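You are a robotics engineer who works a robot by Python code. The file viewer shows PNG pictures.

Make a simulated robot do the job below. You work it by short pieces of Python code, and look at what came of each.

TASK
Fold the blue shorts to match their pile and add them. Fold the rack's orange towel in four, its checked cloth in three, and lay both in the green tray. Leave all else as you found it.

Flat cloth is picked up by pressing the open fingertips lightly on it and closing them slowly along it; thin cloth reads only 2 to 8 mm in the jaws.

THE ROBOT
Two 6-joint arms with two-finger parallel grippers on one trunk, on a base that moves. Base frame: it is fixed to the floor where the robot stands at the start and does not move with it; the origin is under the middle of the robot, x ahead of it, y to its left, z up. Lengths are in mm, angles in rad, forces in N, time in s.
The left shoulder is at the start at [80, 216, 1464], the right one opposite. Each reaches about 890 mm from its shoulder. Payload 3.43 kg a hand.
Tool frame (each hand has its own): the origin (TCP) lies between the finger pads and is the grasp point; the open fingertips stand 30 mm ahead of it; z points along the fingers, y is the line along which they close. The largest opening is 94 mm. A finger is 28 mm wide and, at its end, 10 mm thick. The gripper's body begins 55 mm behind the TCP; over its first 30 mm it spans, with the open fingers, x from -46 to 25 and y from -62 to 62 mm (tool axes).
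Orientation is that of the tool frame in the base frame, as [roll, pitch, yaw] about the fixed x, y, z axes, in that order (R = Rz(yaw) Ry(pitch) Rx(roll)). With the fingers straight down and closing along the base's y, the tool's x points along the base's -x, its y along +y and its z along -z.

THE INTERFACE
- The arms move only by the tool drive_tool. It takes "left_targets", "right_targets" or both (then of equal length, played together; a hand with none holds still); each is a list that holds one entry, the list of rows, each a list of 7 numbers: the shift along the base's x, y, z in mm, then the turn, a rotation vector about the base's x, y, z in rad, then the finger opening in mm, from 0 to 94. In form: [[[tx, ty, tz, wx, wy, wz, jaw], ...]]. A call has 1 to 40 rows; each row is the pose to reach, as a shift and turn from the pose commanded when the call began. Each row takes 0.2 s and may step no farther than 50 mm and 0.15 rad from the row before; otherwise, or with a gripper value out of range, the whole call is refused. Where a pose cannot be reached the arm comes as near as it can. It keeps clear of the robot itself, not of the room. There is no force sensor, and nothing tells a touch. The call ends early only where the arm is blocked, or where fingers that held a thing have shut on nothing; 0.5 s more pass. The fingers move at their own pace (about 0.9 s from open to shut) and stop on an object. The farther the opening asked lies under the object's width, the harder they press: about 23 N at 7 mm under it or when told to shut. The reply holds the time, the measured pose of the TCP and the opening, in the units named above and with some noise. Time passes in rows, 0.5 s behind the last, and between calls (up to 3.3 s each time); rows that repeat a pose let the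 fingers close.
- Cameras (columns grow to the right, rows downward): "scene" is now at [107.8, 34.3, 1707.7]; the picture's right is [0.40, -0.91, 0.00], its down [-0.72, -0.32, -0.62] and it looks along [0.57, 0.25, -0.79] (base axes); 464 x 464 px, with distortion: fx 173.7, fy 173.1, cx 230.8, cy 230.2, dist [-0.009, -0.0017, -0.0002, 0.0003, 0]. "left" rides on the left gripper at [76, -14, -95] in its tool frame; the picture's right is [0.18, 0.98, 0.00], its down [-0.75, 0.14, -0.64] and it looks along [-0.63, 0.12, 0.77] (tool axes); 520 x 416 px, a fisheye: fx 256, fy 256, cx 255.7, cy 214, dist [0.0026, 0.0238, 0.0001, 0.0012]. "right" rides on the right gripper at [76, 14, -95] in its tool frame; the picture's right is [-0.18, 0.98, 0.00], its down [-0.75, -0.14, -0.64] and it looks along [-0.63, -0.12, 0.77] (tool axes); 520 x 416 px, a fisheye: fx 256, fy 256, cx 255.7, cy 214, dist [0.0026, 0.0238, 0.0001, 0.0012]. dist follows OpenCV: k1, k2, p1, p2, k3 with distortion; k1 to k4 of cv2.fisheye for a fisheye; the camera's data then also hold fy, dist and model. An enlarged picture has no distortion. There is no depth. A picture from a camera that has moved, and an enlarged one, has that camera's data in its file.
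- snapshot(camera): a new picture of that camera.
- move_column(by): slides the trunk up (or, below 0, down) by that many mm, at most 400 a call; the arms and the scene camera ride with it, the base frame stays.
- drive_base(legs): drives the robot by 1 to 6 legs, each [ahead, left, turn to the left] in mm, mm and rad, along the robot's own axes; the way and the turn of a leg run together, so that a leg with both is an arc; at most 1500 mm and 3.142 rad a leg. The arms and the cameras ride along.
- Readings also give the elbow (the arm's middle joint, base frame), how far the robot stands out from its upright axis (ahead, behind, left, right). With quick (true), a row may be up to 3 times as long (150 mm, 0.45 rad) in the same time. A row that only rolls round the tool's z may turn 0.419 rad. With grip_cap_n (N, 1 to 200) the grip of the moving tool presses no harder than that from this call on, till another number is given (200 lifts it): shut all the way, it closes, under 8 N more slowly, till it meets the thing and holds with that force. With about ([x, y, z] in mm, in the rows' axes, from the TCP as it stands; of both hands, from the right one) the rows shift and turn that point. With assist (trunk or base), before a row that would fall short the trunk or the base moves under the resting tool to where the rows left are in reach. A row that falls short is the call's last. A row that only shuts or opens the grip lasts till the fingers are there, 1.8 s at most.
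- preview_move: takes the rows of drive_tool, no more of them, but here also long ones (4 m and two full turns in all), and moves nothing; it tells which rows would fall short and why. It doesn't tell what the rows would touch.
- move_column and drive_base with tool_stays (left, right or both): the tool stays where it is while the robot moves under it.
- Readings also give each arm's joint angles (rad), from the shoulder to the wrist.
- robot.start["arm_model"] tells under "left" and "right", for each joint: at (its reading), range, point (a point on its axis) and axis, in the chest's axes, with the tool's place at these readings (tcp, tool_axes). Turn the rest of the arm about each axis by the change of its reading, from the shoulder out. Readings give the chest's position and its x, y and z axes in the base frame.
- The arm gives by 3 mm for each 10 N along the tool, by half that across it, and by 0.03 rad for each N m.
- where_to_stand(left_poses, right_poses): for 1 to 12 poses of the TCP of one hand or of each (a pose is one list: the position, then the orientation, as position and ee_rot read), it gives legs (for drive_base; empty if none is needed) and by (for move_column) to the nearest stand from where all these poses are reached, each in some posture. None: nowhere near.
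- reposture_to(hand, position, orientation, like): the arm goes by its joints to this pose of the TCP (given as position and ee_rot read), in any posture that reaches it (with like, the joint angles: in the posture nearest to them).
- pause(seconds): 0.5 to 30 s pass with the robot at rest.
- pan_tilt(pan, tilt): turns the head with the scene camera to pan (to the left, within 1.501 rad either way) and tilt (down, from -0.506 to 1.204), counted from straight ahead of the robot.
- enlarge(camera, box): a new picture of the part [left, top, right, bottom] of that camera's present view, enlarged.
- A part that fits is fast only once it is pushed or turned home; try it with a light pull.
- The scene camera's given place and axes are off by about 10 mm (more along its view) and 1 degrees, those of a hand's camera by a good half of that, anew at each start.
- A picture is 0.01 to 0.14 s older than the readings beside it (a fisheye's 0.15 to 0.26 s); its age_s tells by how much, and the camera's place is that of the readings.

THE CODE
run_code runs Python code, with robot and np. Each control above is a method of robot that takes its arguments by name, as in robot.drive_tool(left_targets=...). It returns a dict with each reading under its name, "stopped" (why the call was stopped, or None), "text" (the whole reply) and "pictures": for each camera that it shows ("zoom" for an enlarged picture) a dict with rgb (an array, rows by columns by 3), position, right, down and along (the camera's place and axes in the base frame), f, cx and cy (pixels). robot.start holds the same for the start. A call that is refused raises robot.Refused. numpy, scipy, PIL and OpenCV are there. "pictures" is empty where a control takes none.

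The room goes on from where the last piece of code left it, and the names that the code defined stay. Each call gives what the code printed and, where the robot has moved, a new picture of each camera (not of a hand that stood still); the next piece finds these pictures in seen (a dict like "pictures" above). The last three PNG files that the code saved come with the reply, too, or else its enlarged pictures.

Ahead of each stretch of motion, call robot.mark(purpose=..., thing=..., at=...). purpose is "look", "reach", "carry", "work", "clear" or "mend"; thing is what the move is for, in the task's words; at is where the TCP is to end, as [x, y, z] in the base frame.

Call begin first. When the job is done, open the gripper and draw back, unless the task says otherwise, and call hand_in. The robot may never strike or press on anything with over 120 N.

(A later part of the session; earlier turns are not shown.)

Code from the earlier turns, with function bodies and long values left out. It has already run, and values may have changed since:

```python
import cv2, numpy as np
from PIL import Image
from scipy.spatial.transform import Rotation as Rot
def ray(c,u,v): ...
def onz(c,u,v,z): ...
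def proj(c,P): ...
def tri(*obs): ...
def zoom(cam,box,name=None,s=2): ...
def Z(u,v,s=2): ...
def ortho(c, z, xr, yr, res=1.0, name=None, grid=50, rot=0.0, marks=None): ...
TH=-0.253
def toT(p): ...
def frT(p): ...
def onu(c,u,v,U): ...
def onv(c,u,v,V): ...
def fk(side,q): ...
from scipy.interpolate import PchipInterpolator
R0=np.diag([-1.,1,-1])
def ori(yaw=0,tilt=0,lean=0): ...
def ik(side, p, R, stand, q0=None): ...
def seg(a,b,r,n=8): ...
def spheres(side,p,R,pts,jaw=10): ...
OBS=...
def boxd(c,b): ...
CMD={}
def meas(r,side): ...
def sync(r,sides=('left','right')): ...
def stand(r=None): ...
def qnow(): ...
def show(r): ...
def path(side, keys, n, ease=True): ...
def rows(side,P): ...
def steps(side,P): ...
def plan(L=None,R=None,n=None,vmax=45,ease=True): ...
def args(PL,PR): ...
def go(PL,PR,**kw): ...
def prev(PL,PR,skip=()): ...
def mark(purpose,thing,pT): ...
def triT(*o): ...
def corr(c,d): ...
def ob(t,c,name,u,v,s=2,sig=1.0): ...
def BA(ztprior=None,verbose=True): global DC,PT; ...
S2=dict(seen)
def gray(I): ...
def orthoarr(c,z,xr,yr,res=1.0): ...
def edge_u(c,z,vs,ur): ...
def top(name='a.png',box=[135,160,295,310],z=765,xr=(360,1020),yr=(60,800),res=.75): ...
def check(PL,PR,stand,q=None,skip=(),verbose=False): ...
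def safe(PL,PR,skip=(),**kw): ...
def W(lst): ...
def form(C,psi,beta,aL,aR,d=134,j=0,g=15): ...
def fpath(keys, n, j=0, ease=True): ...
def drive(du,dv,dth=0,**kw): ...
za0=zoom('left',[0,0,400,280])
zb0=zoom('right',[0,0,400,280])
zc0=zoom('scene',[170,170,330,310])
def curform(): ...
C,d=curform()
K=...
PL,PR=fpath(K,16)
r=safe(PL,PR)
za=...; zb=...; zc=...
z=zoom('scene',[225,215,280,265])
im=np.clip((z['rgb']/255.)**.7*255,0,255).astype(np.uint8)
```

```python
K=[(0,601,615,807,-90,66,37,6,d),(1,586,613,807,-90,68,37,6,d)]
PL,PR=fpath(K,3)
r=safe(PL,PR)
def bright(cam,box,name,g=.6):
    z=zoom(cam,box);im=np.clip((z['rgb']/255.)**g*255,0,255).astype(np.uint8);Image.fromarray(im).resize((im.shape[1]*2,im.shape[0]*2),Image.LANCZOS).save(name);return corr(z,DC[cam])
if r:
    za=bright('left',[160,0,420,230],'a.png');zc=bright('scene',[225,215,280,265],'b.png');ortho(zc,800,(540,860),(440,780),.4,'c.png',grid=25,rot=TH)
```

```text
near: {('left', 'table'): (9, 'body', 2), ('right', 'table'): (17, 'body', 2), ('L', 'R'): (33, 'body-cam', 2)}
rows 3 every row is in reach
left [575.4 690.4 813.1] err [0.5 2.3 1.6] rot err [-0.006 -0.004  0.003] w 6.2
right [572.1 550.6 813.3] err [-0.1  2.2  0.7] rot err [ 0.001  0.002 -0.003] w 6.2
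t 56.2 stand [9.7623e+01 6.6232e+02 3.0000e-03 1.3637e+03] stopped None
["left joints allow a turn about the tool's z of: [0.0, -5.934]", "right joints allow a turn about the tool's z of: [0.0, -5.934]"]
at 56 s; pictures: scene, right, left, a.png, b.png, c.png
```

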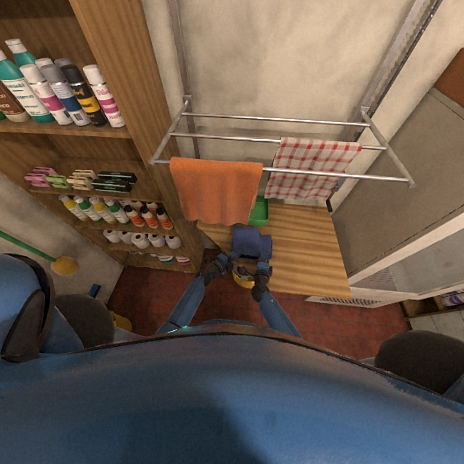

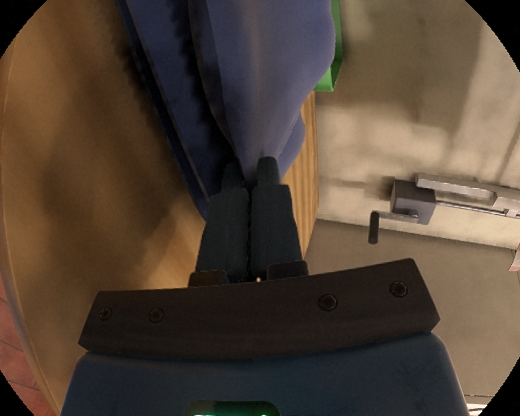

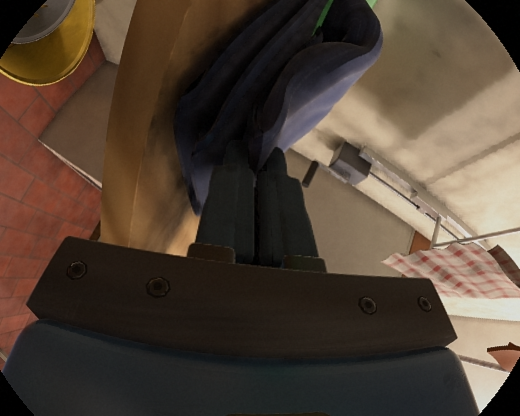

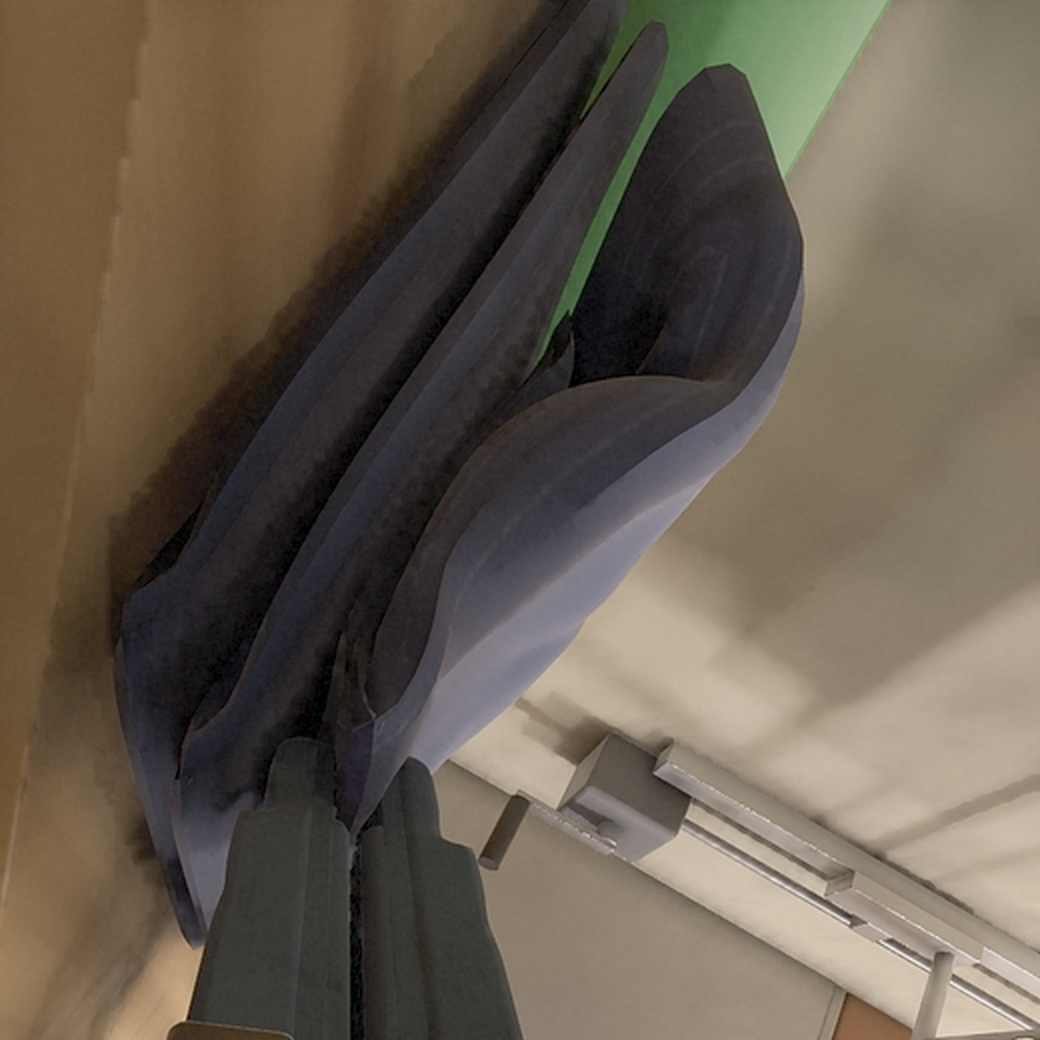

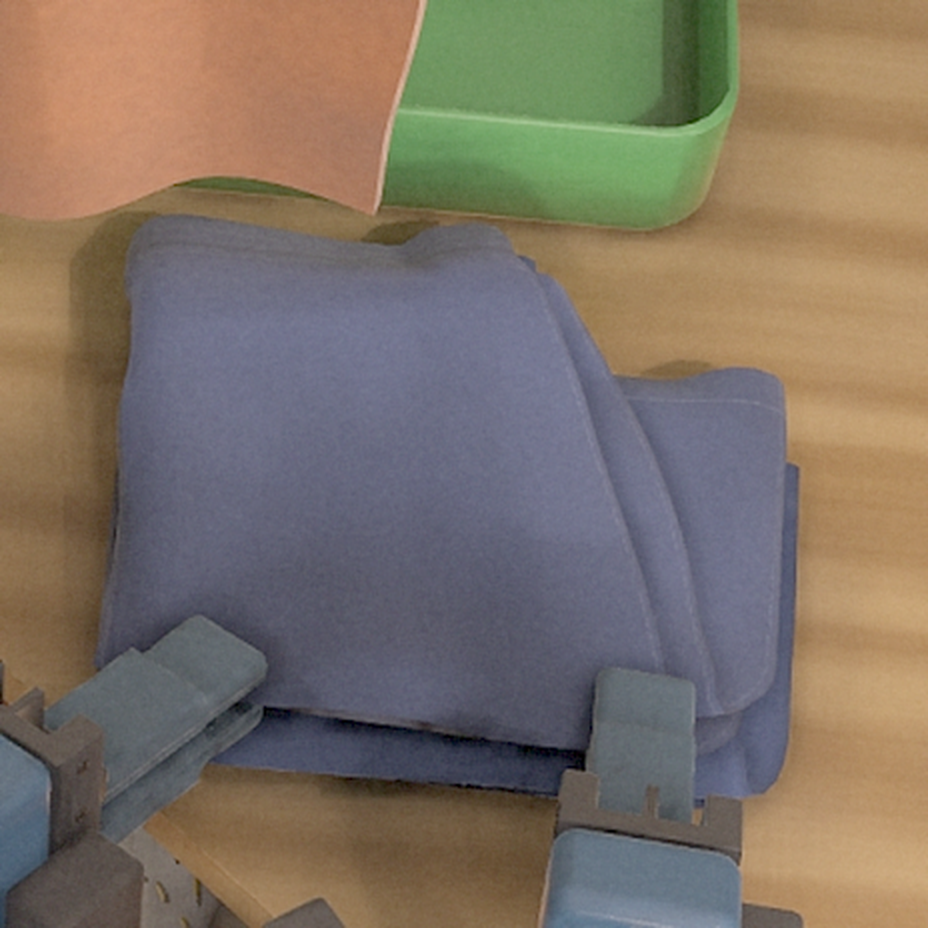

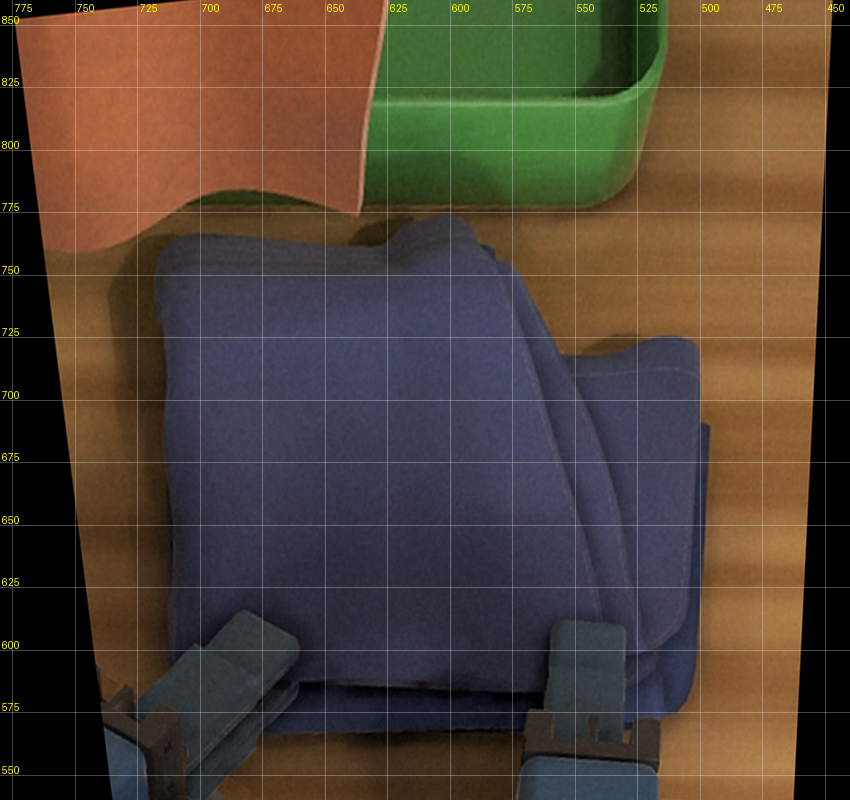

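```python
mark('mend','blue shorts',[559,688,818])
K=[(0,586,613,807,-90,68,37,6,d),(.4,586,613,814,-90,70,37,6,d),(1,570,613,814,-90,72,37,6,d)]
PL,PR=fpath(K,4)
r=safe(PL,PR)
if r:
    za=bright('left',[160,0,420,230],'a.png');zc=bright('scene',[225,215,280,265],'b.png');ortho(zc,800,(520,840),(440,780),.4,'c.png',grid=25,rot=TH)
```

```text
IK right 0 2.2 [-0.54 -0.27  0.    1.6  -1.27 -0.63  3.  ]
  IK left 1 2.5 [-0.27 -0.21  0.    1.5   1.53 -0.39 -3.  ]
  IK right 1 5.6 [-0.54 -0.27  0.    1.61 -1.28 -0.63  3.  ]
  IK left 2 5.8 [-0.28 -0.23  0.    1.52  1.53 -0.38 -3.  ]
  IK right 2 9.7 [-0.55 -0.29  0.    1.62 -1.28 -0.64  3.  ]
  IK left 3 7.9 [-0.29 -0.26  0.    1.54  1.52 -0.37 -3.  ]
  IK right 3 12.7 [-0.56 -0.31  0.    1.64 -1.28 -0.65  3.  ]
  near: {('left', 'table'): (11, 'body', 3), ('right', 'table'): (18, 'body', 3), ('L', 'R'): (33, 'body-cam', 3)}
rows 4 left hand would fall short: row 3, 4 (row 3: joint 6 at its end (1 is at the shoulder); short by 8.0 mm and 0.035 rad; another posture of the arm reaches the last pose; with assist the robot looks for a place from which the rows are in reach)
right hand would fall short: row 3, 4 (row 3: joint 6 at its end (1 is at the shoulder); short by 8.0 mm and 0.052 rad; another posture of the arm reaches the last pose; with assist the robot looks for a place from which the rows are in reach)
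NOT MOVED
at 56 s; pictures: scene
```

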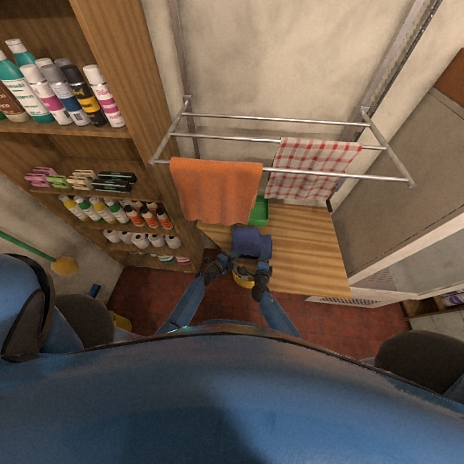

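```python
mark('mend','blue shorts',[573,688,820])
A,B=fpath([(0,586,613,807,-90,68,37,6,d),(1,600,613,806.5,-90,66,37,6,d)],3)
A2,B2=fpath([(0,600,613,806.5,-90,66,37,6,d),(.4,600,613,815,-90,66,37,6,d),(1,584,613,814,-90,66,37,6,d)],4)
r=safe(A+A2,B+B2)
if r:
    za=bright('left',[160,0,420,230],'a.png');zc=bright('scene',[225,215,280,265],'b.png');ortho(zc,800,(520,840),(440,780),.4,'c.png',grid=25,rot=TH)
```

```text
near: {('left', 'table'): (9, 'body', 0), ('right', 'table'): (18, 'body', 0), ('L', 'R'): (33, 'body-cam', 6)}
rows 7 every row is in reach
left [573.1 689.5 819.4] err [0.  1.4 0.5] rot err [0.002 0.001 0.   ] w 6.4
right [570.4 549.9 820.4] err [0.  1.4 0.3] rot err [-0.003 -0.002 -0.002] w 6.2
t 58.5 stand [9.79380e+01 6.62299e+02 3.00000e-03 1.36370e+03] stopped None
["left joints allow a turn about the tool's z of: [0.175, -5.76]", "right joints allow a turn about the tool's z of: [0.0, -5.76]"]
at 58 s; pictures: scene, right, left, a.png, b.png, c.png
```

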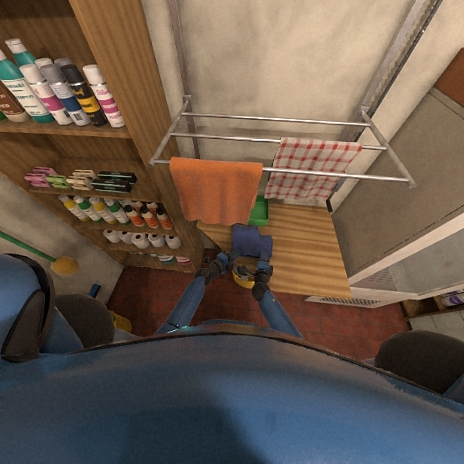

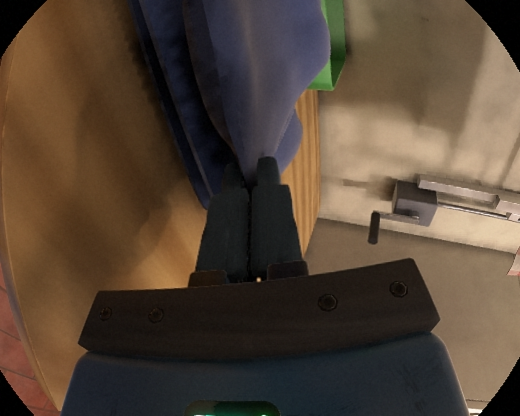

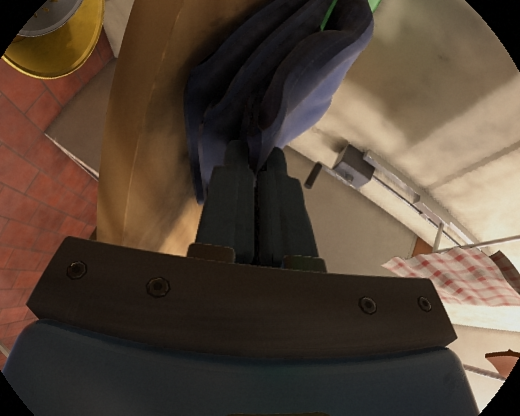

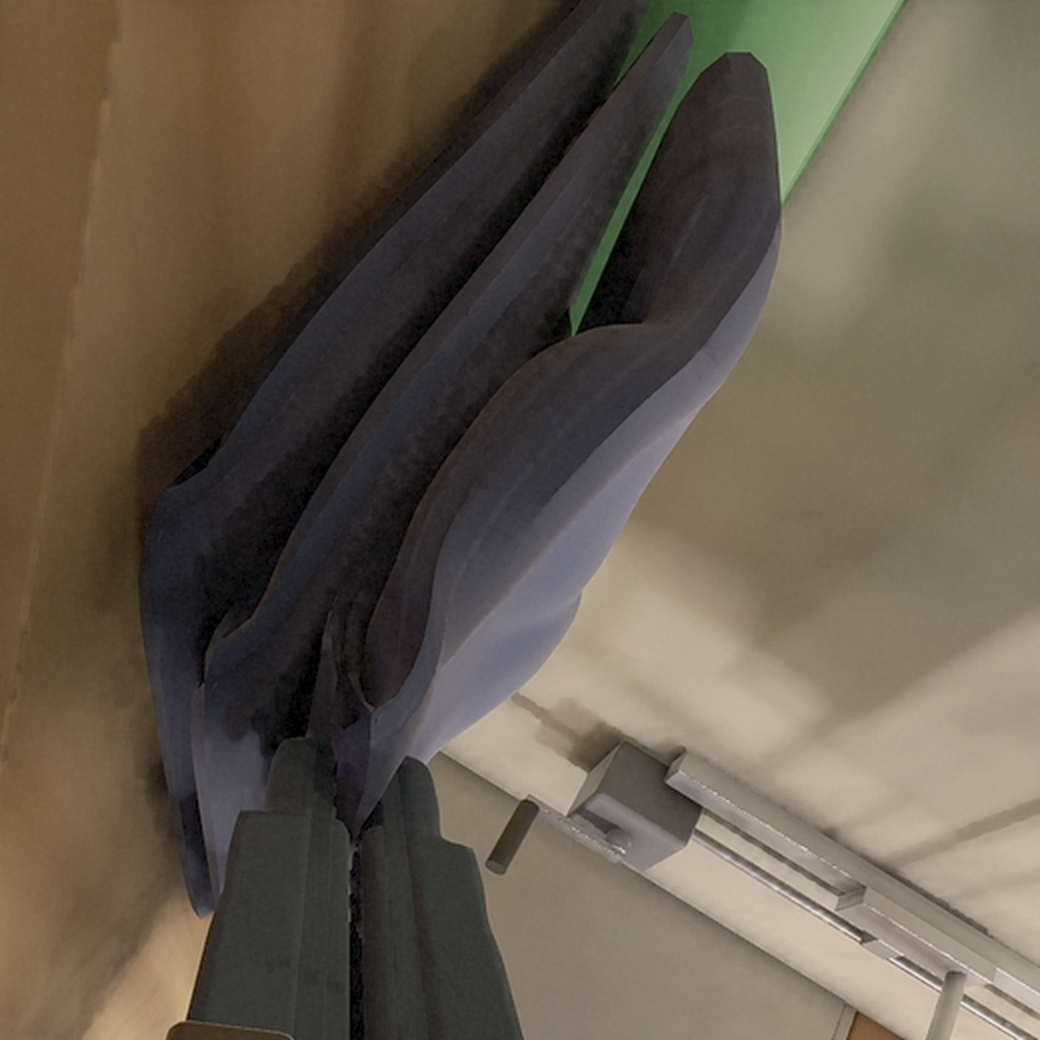

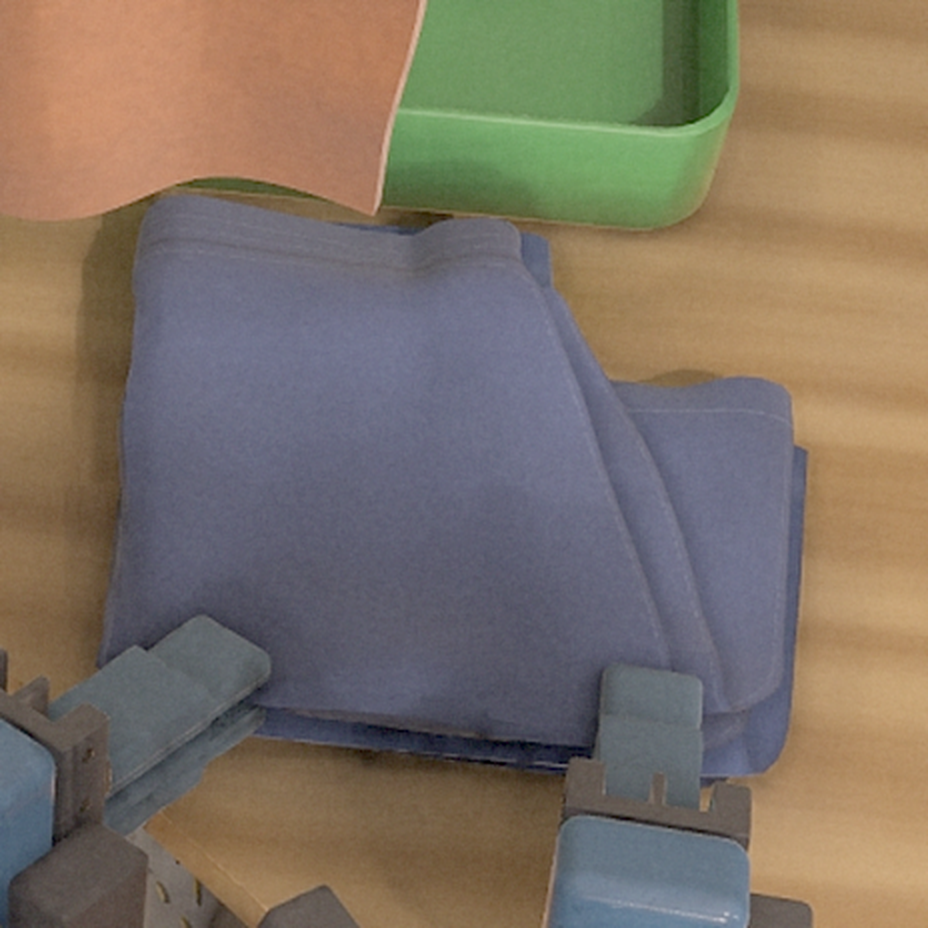

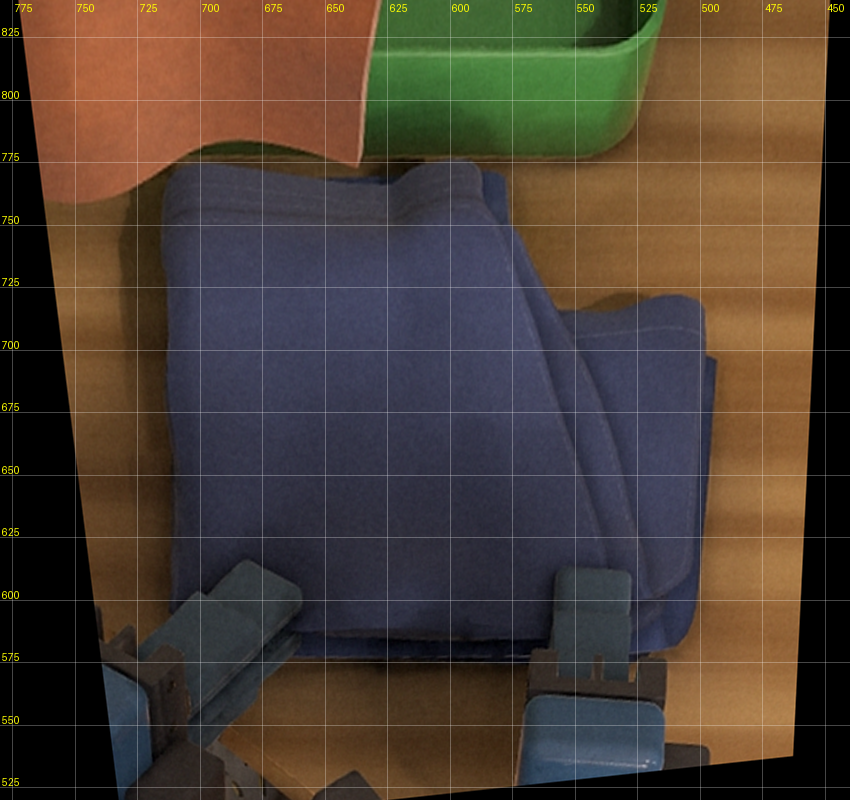

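```python
ortho(corr(S2['right'],DC['right']),0,(-1400,600),(-900,1500),3.0,'a.png',grid=200,rot=TH)
ortho(corr(seen['left'],DC['left']),0,(-1400,600),(-900,1500),3.0,'b.png',grid=200,rot=TH)
zw0=zoom('scene',[145,135,285,240],'c.png');zw=corr(zw0,DC['scene'])
```

```text
at 58 s; pictures: a.png, b.png, c.png
```

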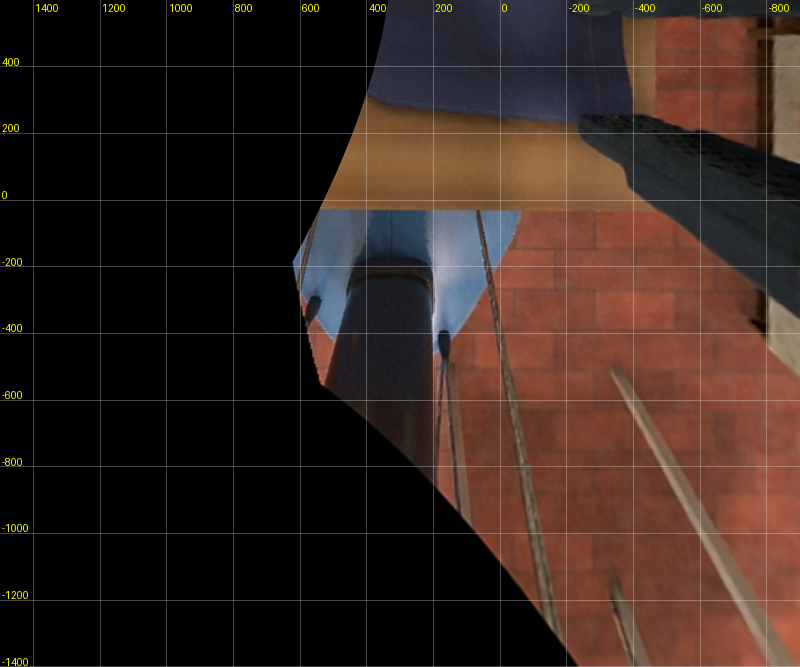

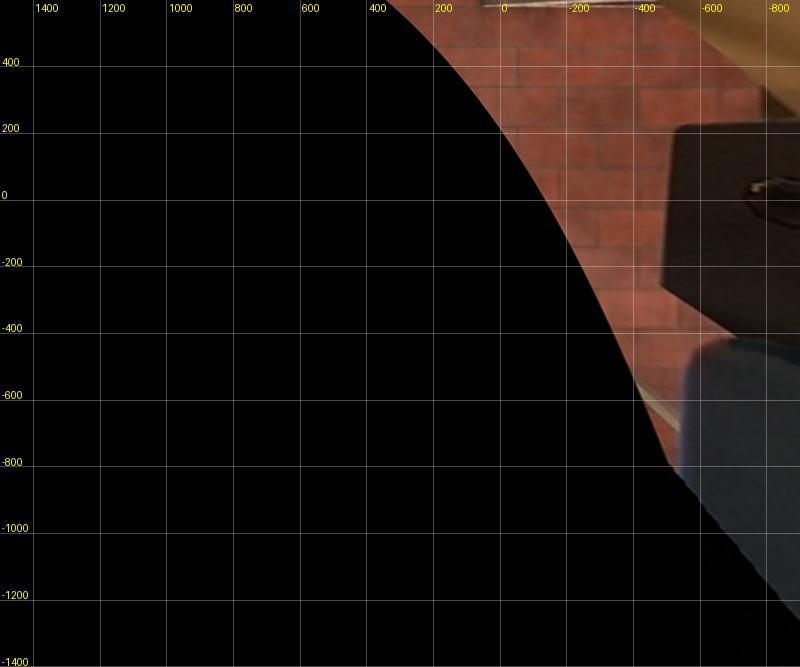

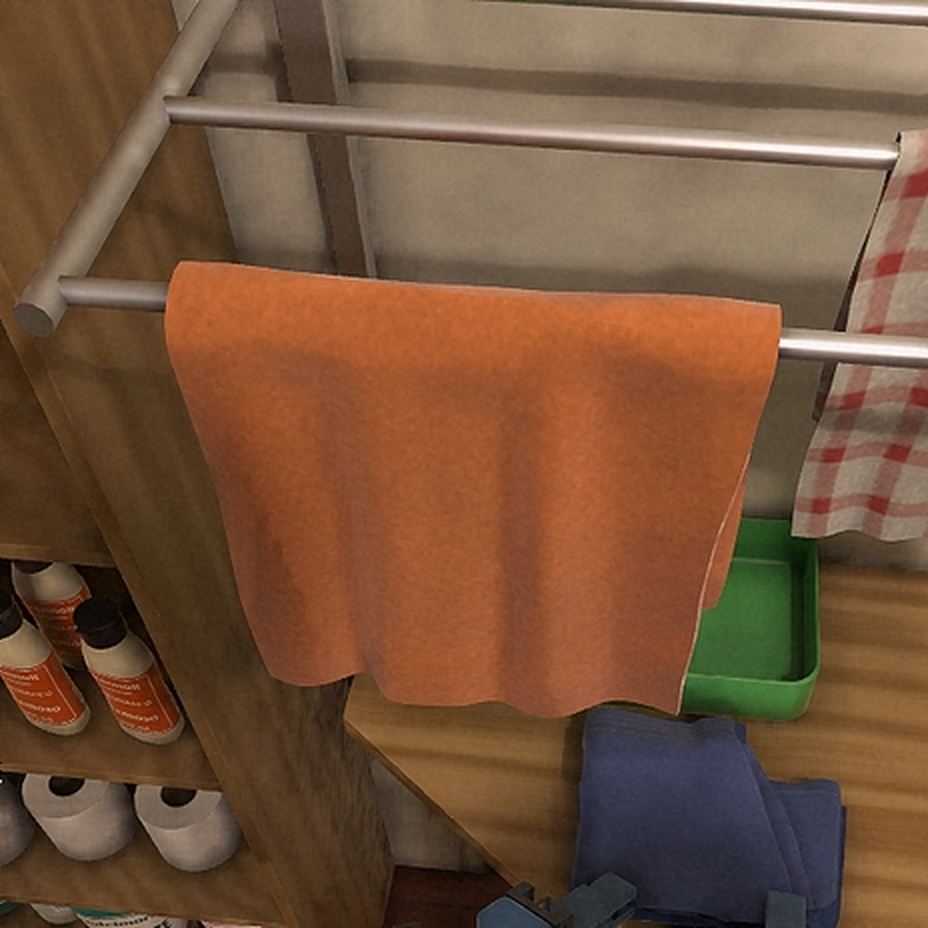

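```python
mark('clear','blue shorts',[490,690,820])
A,B=fpath([(0,584,613,814,-90,66,37,6,d),(1,579,613,814,-90,65,37,6,d)],2,j=17)
r=go(A,B)
r=drive(-85,0)
za=bright('left',[100,0,420,260],'a.png');zc=bright('scene',[215,205,280,265],'b.png');ortho(zc,800,(520,840),(440,780),.4,'c.png',grid=25,rot=TH)
```

```text
left [568.6 689.9 819.6] err [0.5 1.8 0.5] rot err [-0.001 -0.005  0.001] w 16.8
right [565.5 549.4 820.5] err [-0.   1.   0.2] rot err [-0.005  0.    -0.001] w 17.2
t 59.3 stand [9.79630e+01 6.62202e+02 3.00000e-03 1.36380e+03] stopped None
["left joints allow a turn about the tool's z of: [0.175, -5.76]", "right joints allow a turn about the tool's z of: [0.175, -5.76]"]
left [482.3 689.9 819. ] err [0. 0. 0.] rot err [0. 0. 0.] w 17.4
right [479.6 549.1 820.6] err [0. 0. 0.] rot err [0. 0. 0.] w 17.2
t 61.0 stand [1.20800e+01 6.61998e+02 6.00000e-03 1.36370e+03] stopped None
at 61 s; pictures: scene, right, left, a.png, b.png, c.png
```

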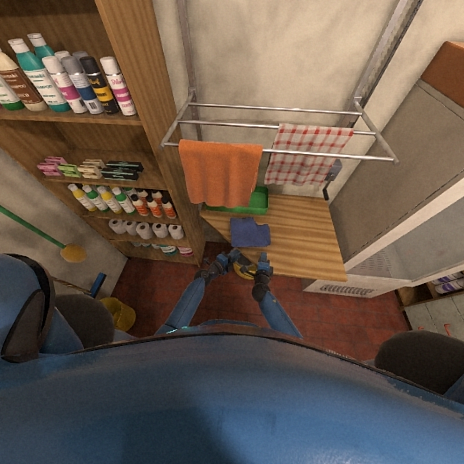

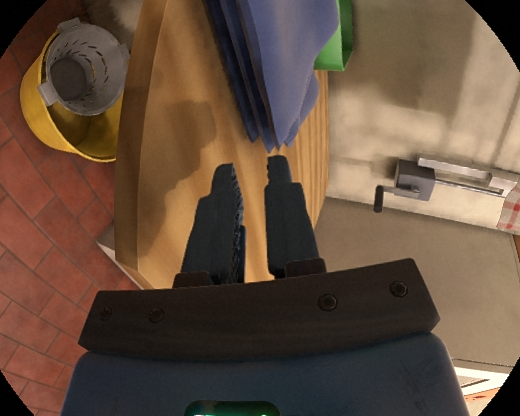

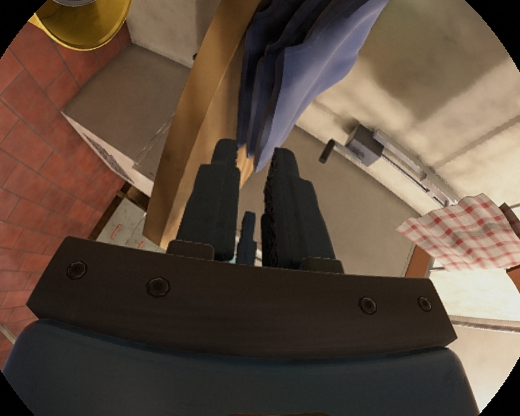

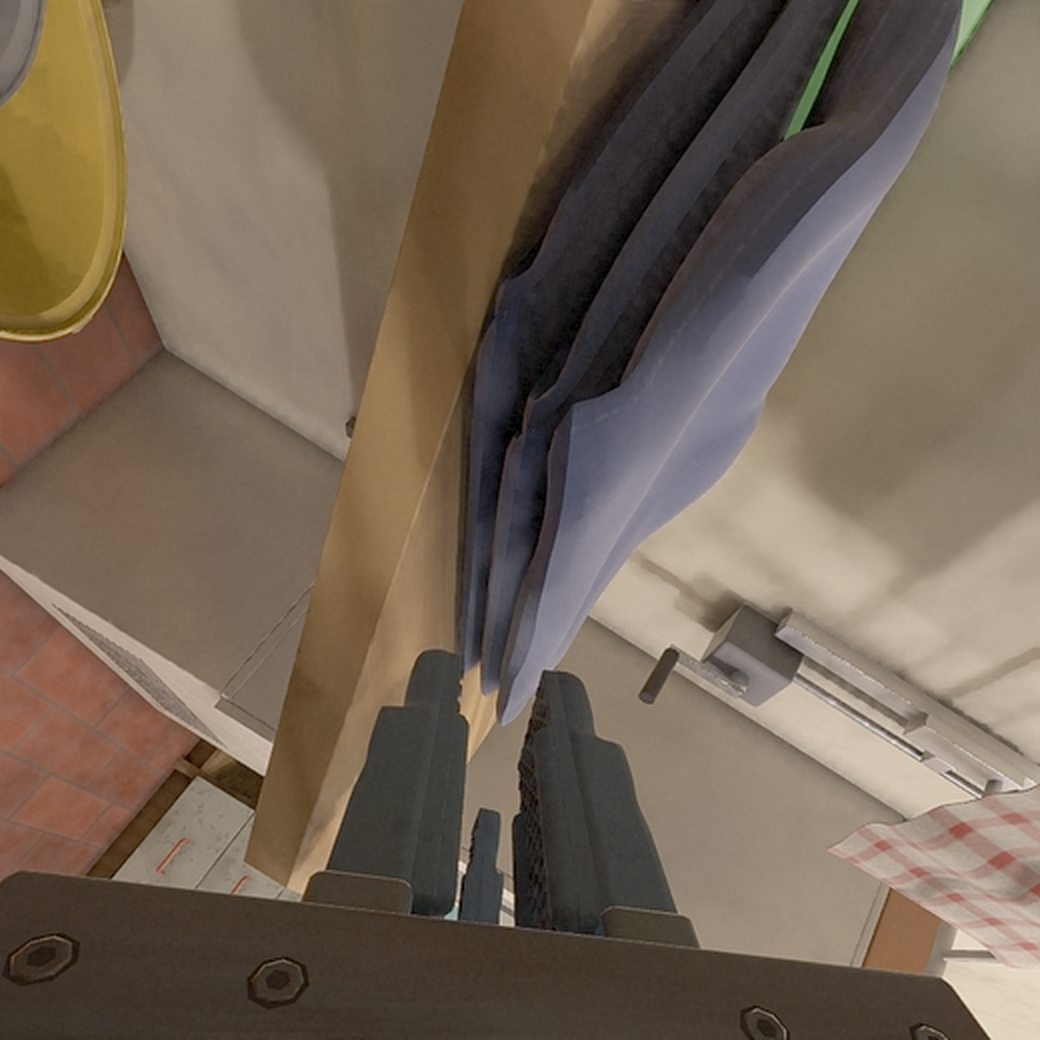

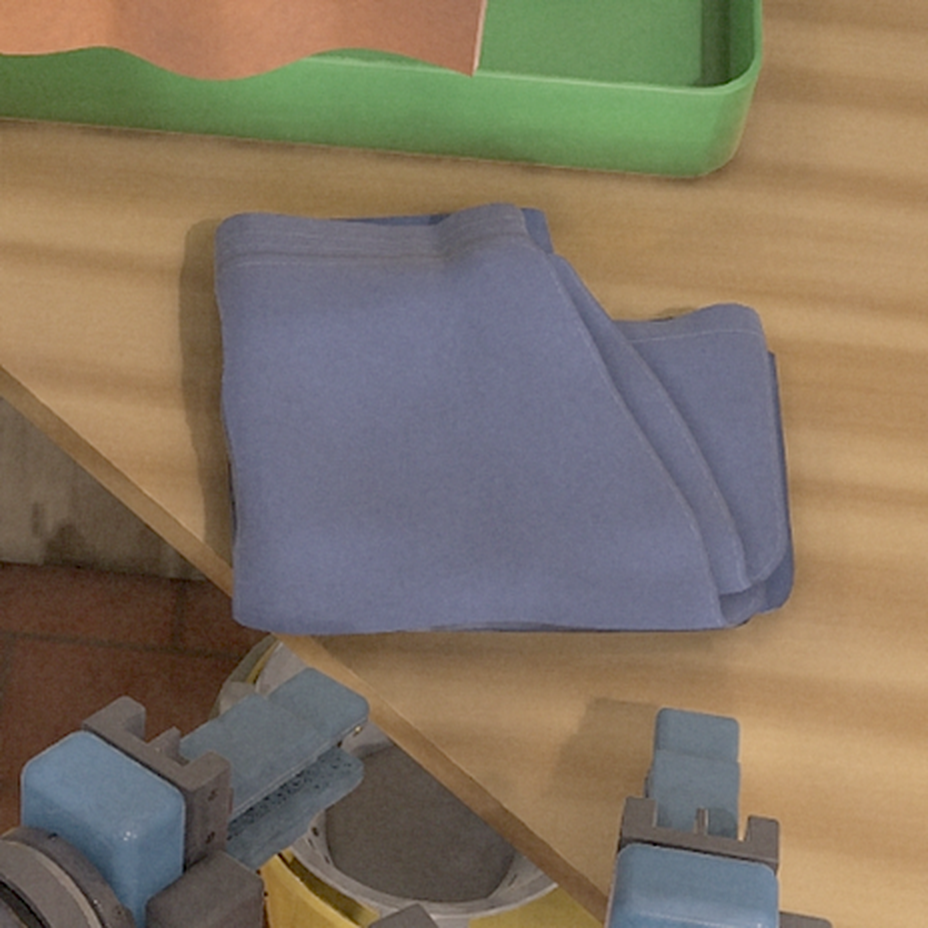

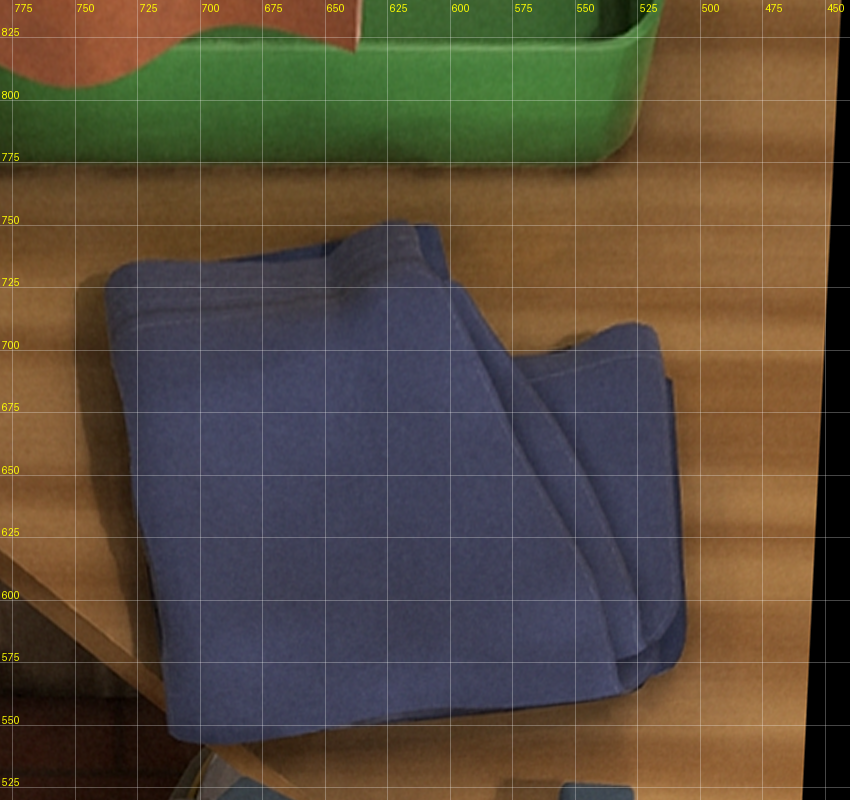

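```python
mark('mend','pile of shorts',[562,690,794])
def tl(tilt,lean=0,yaw=-90): return (Rot.from_euler('y',-tilt,degrees=True)*Rot.from_euler('x',lean,degrees=True)*Rot.from_euler('z',yaw,degrees=True)).as_matrix()@R0
def front(R,j=0):
    c=np.array([R@[x,y*(10+j/2),30] for x in (-14,14) for y in (-1,1)]);return c[np.argmax(c[:,0])],c[:,2].min()
RL,RR=tl(45,-10),tl(45,0);print(front(RL),front(RR))
L=[(.55,[515,692,795],RL,0),(1,[589-front(RL)[0][0],692,795],RL,0)]
R=[(.55,[528,541,794],RR,0),(1,[589-front(RR)[0][0],541,794],RR,0)]
PL,PR=plan(L,R,n=10);print(steps('left',PL),steps('right',PR))
r=safe(PL,PR)
if r: zc=bright('scene',[215,205,280,265],'b.png');ortho(zc,800,(520,840),(440,780),.4,'c.png',grid=25,rot=TH)
```

```text
(array([ 29.68102428,   8.57786321, -15.53888865]), np.float64(-29.681024277031664)) (array([ 28.28427125, -14.        , -14.14213562]), np.float64(-28.284271247461902))
(np.float64(10.556470293464372), 0.1294206784563337) (np.float64(11.53407250271041), 0.0809149349839432)
  near: {('left', 'table'): (21, 'body', 0), ('L', 'R'): (18, 'body-cam', 5), ('right', 'table'): (27, 'body', 3)}
rows 10 every row is in reach
left [558.8 692.  797.2] err [-0.5 -0.   2.2] rot err [ 0.003  0.002 -0.002] w 0.0
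right [560.6 541.1 794.2] err [-0.1  0.1  0.2] rot err [-0.002 -0.003  0.001] w 0.0
t 63.3 stand [1.14490e+01 6.62041e+02 6.00000e-03 1.36380e+03] stopped None
["left joints allow a turn about the tool's z of: [1.92, -4.014]", "right joints allow a turn about the tool's z of: [0.873, -4.887]"]
at 63 s; pictures: scene, right, left, b.png, c.png
```

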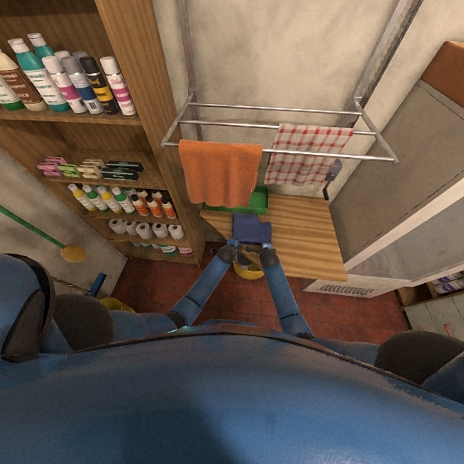

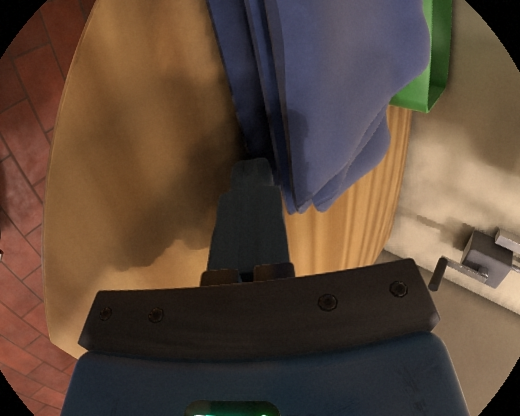

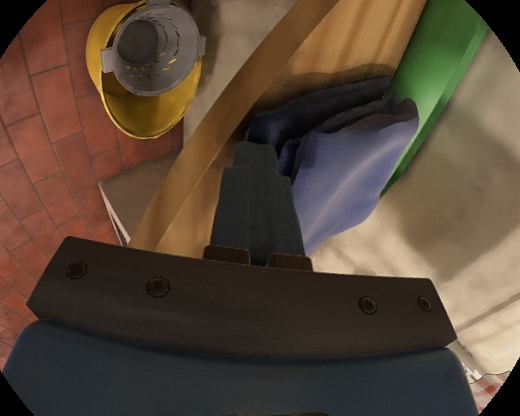

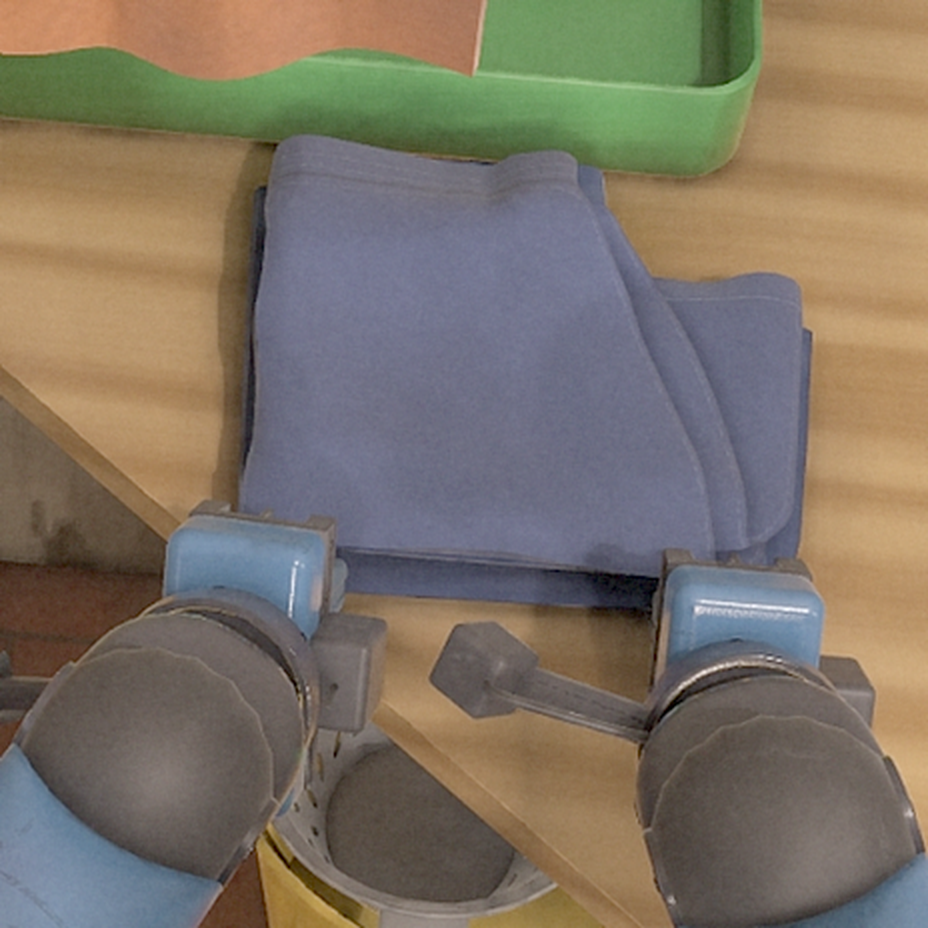

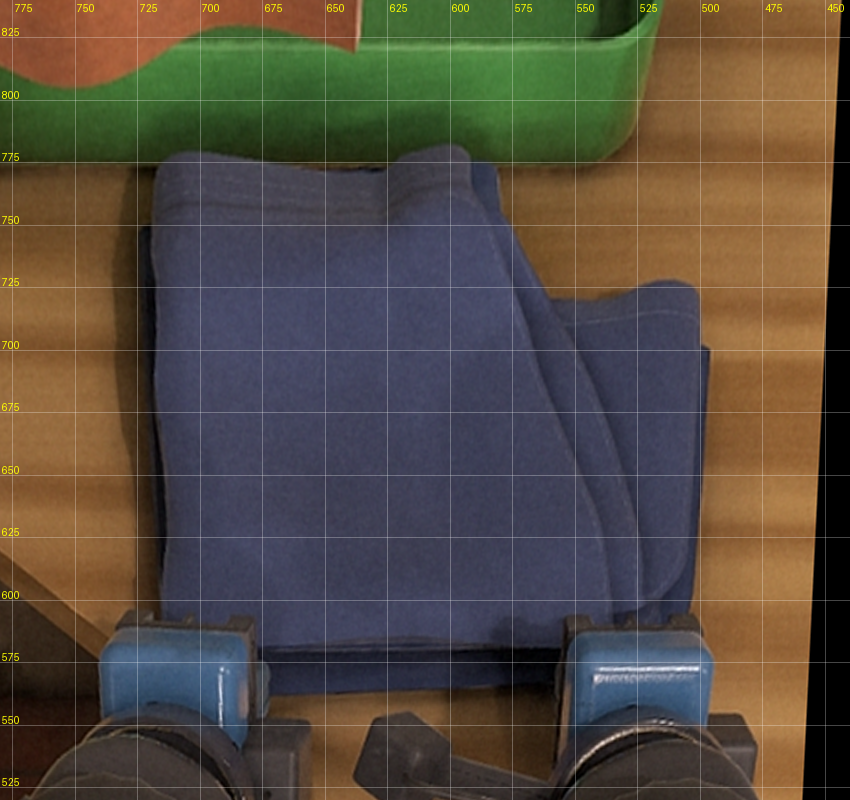

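```python
zx0=zoom('scene',[170,125,280,225],'a.png');zx=corr(zx0,DC['scene'])
for n,p in dict(R=(679,712),R2=(655,708),L=(270,675),L2=(300,686),topL=(178,265),topR=(780,307)).items():
    print(n,toT(onz(zw,*Z(*p),1081 if 'top' not in n else 1330)))
def fkT(side,q,st):
    a,B,_=fk(side,q);Rc=Rot.from_euler('z',st[2]).as_matrix();return Rc@a+[st[0],st[1],st[3]],Rc@B
def jpath(side,keys,n,ease=True):
    # keys: (t,p,R,jaw,qguess or None); joint-space blend from the present pose
    st=stand();q,_,_=ik(side,CMD[side][0],CMD[side][1],st,qnow()[side]);Q=[q];T=[0];J=[CMD[side][2]]
    for t,p,R,j,g in keys:
        q,e,_=ik(side,p,R,st,g if g is not None else q)
        if e>1: print('key IK err',side,t,e,q.round(2))
        Q.append(q);T.append(t);J.append(j)
    s=np.arange(1,n+1)/n
    if ease: s=0.6*s+0.4*(0.5-0.5*np.cos(np.pi*s))
    s=np.clip(s,0,1);T=np.array(T)/T[-1];QQ=PchipInterpolator(T,np.array(Q))(s);JJ=np.interp(s,T,J)
    P=[fkT(side,x,st)+(j,) for x,j in zip(QQ,JJ)];P[-1]=(np.array(keys[-1][1],float),keys[-1][2],keys[-1][3])
    return P,np.array(Q)
print(qnow())
up=[0,0,0,1.3,0,1.0,0]
PL,QL=jpath('left',[(.15,[530,692,797],RL,5,None),(1,[525,866,1010],tl(130),56,[0,0,0,1.3,0,1,-1.5])],18)
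PR,QR=jpath('right',[(.15,[532,541,796],RR,5,None),(1,[525,668,1010],tl(130),56,[-.6,0,0,1.3,.5,1,1.5])],18)
print(QL.round(2),QR.round(2),steps('left',PL),steps('right',PR))
print(np.array([p[0] for p in PL]).round(),np.array([p[0] for p in PR]).round())
OBS['pile']=([585,492,760],[790,718,825])
check(PL,PR,stand(),qnow());print(robot.preview_move(**args(PL,PR))['text'])
```

```text
R [ 575.9  648.7 1081. ]
R2 [ 577.2  662.4 1081. ]
L [ 576.2  884.8 1081. ]
L2 [ 570.4  865.8 1081. ]
topL [ 597.   873.9 1330. ]
topR [ 597.   631.1 1330. ]
{'left': [-0.436, 0.021, 0.0, 1.47, -0.208, -0.712, -1.11], 'right': [-0.281, -0.04, 0.0, 1.532, -0.295, -0.747, 1.991]}
[[-0.44  0.03  0.    1.46 -0.21 -0.7  -1.11]
 [-0.47 -0.05  0.    1.54 -0.24 -0.72 -1.06]
 [-0.05 -0.15  0.    1.44  0.04  0.97 -1.62]] [[-0.28 -0.04  0.    1.53 -0.29 -0.75  1.99]
 [-0.3  -0.12  0.    1.62 -0.32 -0.77  2.02]
 [-0.67  0.06  0.    1.22  0.55  1.17  0.86]] (np.float64(36.830980573773815), 0.16865778451822394) (np.float64(33.93208057616202), 0.170247104271635)
[[ 550.  691.  796.]
 [ 541.  691.  798.]
 [ 533.  691.  799.]
 [ 527.  694.  794.]
 [ 523.  696.  791.]
 [ 522.  698.  790.]
 [ 524.  700.  792.]
 [ 529.  702.  798.]
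 [ 536.  704.  809.]
 [ 544.  709.  824.]
 [ 553.  716.  844.]
 [ 561.  728.  868.]
 [ 566.  745.  894.]
 [ 567.  766.  922.]
 [ 562.  790.  948.]
 [ 553.  816.  973.]
 [ 540.  842.  993.]
 [ 525.  866. 1010.]] [[ 552.  539.  794.]
 [ 541.  538.  795.]
 [ 533.  539.  796.]
 [ 532.  544.  796.]
 [ 532.  554.  798.]
 [ 535.  567.  803.]
 [ 539.  586.  810.]
 [ 543.  608.  821.]
 [ 548.  633.  836.]
 [ 552.  659.  857.]
 [ 554.  683.  881.]
 [ 554.  701.  908.]
 [ 552.  712.  936.]
 [ 549.  714.  961.]
 [ 545.  708.  982.]
 [ 539.  697.  997.]
 [ 533.  683. 1006.]
 [ 525.  668. 1010.]]
  near: {('left', 'table'): (23, 'body', 6), ('right', 'table'): (33, 'body', 0), ('L', 'R'): (-12, 'body-cam', 9)}
every row is in reach
at 63 s; pictures: scene, a.png
```

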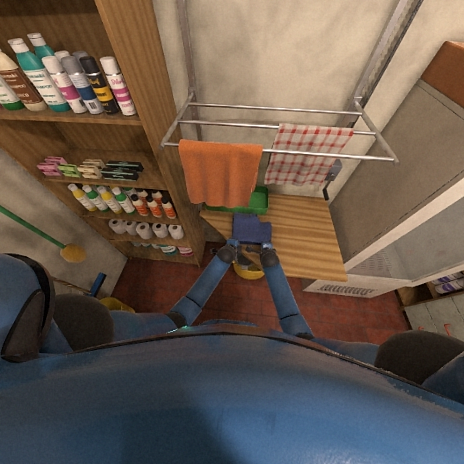

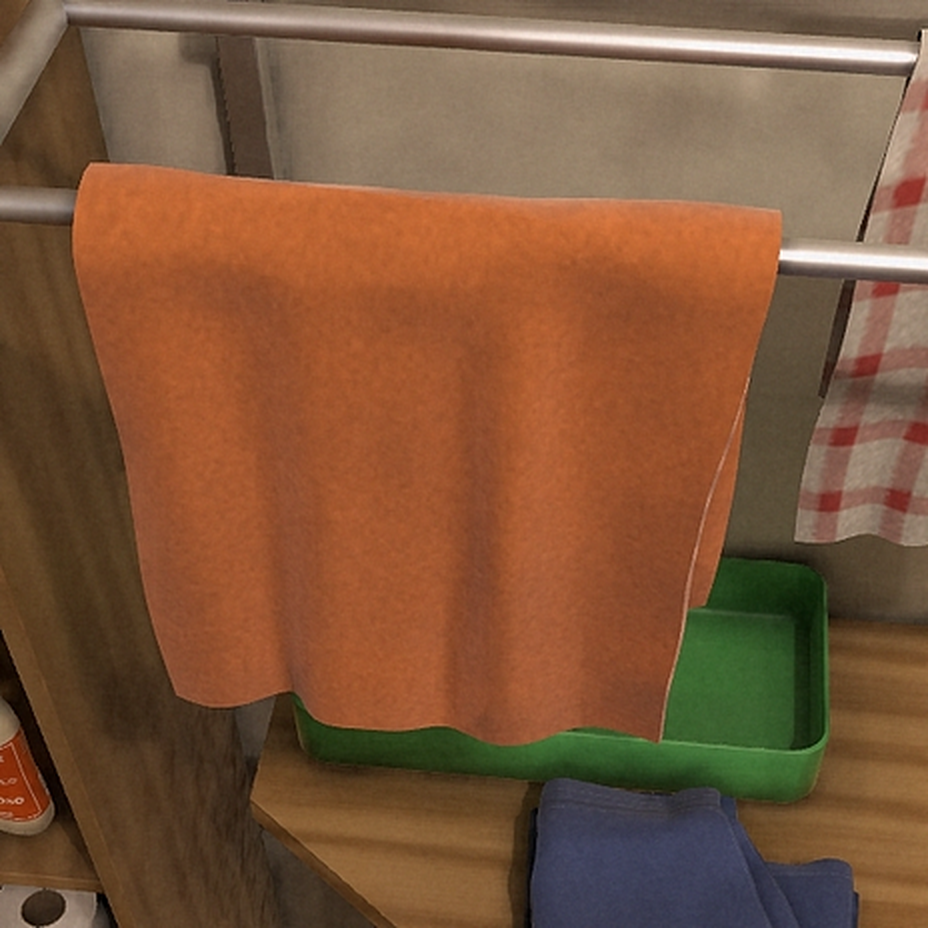

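```python
def qpath(side,T,Q,J,n,end=None,ease=True):
    st=stand();s=np.arange(1,n+1)/n
    if ease: s=0.6*s+0.4*(0.5-0.5*np.cos(np.pi*s))
    s=np.clip(s,0,1);T=np.array(T,float)/T[-1];QQ=PchipInterpolator(T,np.array(Q))(s);JJ=np.interp(s,T,J)
    P=[fkT(side,x,st)+(j,) for x,j in zip(QQ,JJ)]
    if end: P[-1]=(np.array(end[0],float),end[1],J[-1])
    return P
mL=np.array([-.2,-.2,0,1.55,-.08,0.0,-1.35]);mR=np.array([-.38,-.16,0,1.55,0.0,0.0,1.58])
PL=qpath('left',[0,.14,.52,1],[QL[0],QL[1],mL,QL[2]],[0,0,25,56],22,([525,866,1010],tl(130)))
PR=qpath('right',[0,.14,.52,1],[QR[0],QR[1],mR,QR[2]],[0,0,25,56],22,([525,668,1010],tl(130)))
print(steps('left',PL),steps('right',PR));print(np.array([np.r_[a[0],b[0]] for a,b in zip(PL,PR)]).round())
mark('reach','orange towel',[525,866,1010])
r=safe(PL,PR)
if r: print(qnow())
```

```text
(np.float64(25.919148768169986), 0.12136706418787038) (np.float64(23.56622940330015), 0.13849968128855558)
[[ 552.  690.  797.  554.  540.  795.]
 [ 545.  689.  800.  546.  539.  797.]
 [ 538.  689.  801.  538.  540.  798.]
 [ 530.  692.  797.  532.  541.  796.]
 [ 522.  699.  790.  528.  546.  793.]
 [ 519.  709.  786.  528.  555.  795.]
 [ 521.  722.  787.  531.  569.  800.]
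 [ 525.  737.  793.  535.  586.  811.]
 [ 531.  754.  805.  539.  602.  826.]
 [ 538.  770.  823.  542.  616.  845.]
 [ 545.  785.  843.  543.  627.  864.]
 [ 551.  794.  865.  543.  635.  881.]
 [ 554.  804.  885.  542.  643.  899.]
 [ 556.  814.  904.  542.  650.  917.]
 [ 555.  824.  922.  541.  656.  935.]
 [ 552.  833.  938.  540.  661.  951.]
 [ 549.  842.  953.  539.  664.  966.]
 [ 544.  849.  967.  537.  666.  979.]
 [ 539.  855.  979.  535.  668.  989.]
 [ 534.  860.  991.  532.  668.  998.]
 [ 530.  863. 1001.  528.  668. 1005.]
 [ 525.  866. 1010.  525.  668. 1010.]]
  near: {('left', 'table'): (15, 'body', 7), ('right', 'table'): (29, 'body', 6), ('L', 'R'): (19, 'body-cam', 1)}
rows 22 every row is in reach
left [ 525.7  866.4 1009.7] err [ 0.7  0.4 -0.3] rot err [0.002 0.    0.   ] w 56.0
right [ 525.6  667.7 1010.1] err [ 0.6 -0.3  0.1] rot err [-0.004  0.001  0.003] w 56.0
t 68.3 stand [1.29510e+01 6.62223e+02 1.00000e-03 1.36370e+03] stopped None
["left joints allow a turn about the tool's z of: [1.396, -4.538]", "right joints allow a turn about the tool's z of: [2.094, -3.84]"]
{'left': [-0.044, -0.154, 0.0, 1.45, 0.037, 0.972, -1.62], 'right': [-0.672, 0.058, 0.0, 1.225, 0.545, 1.164, 0.864]}
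at 68 s; pictures: scene, right, left
```

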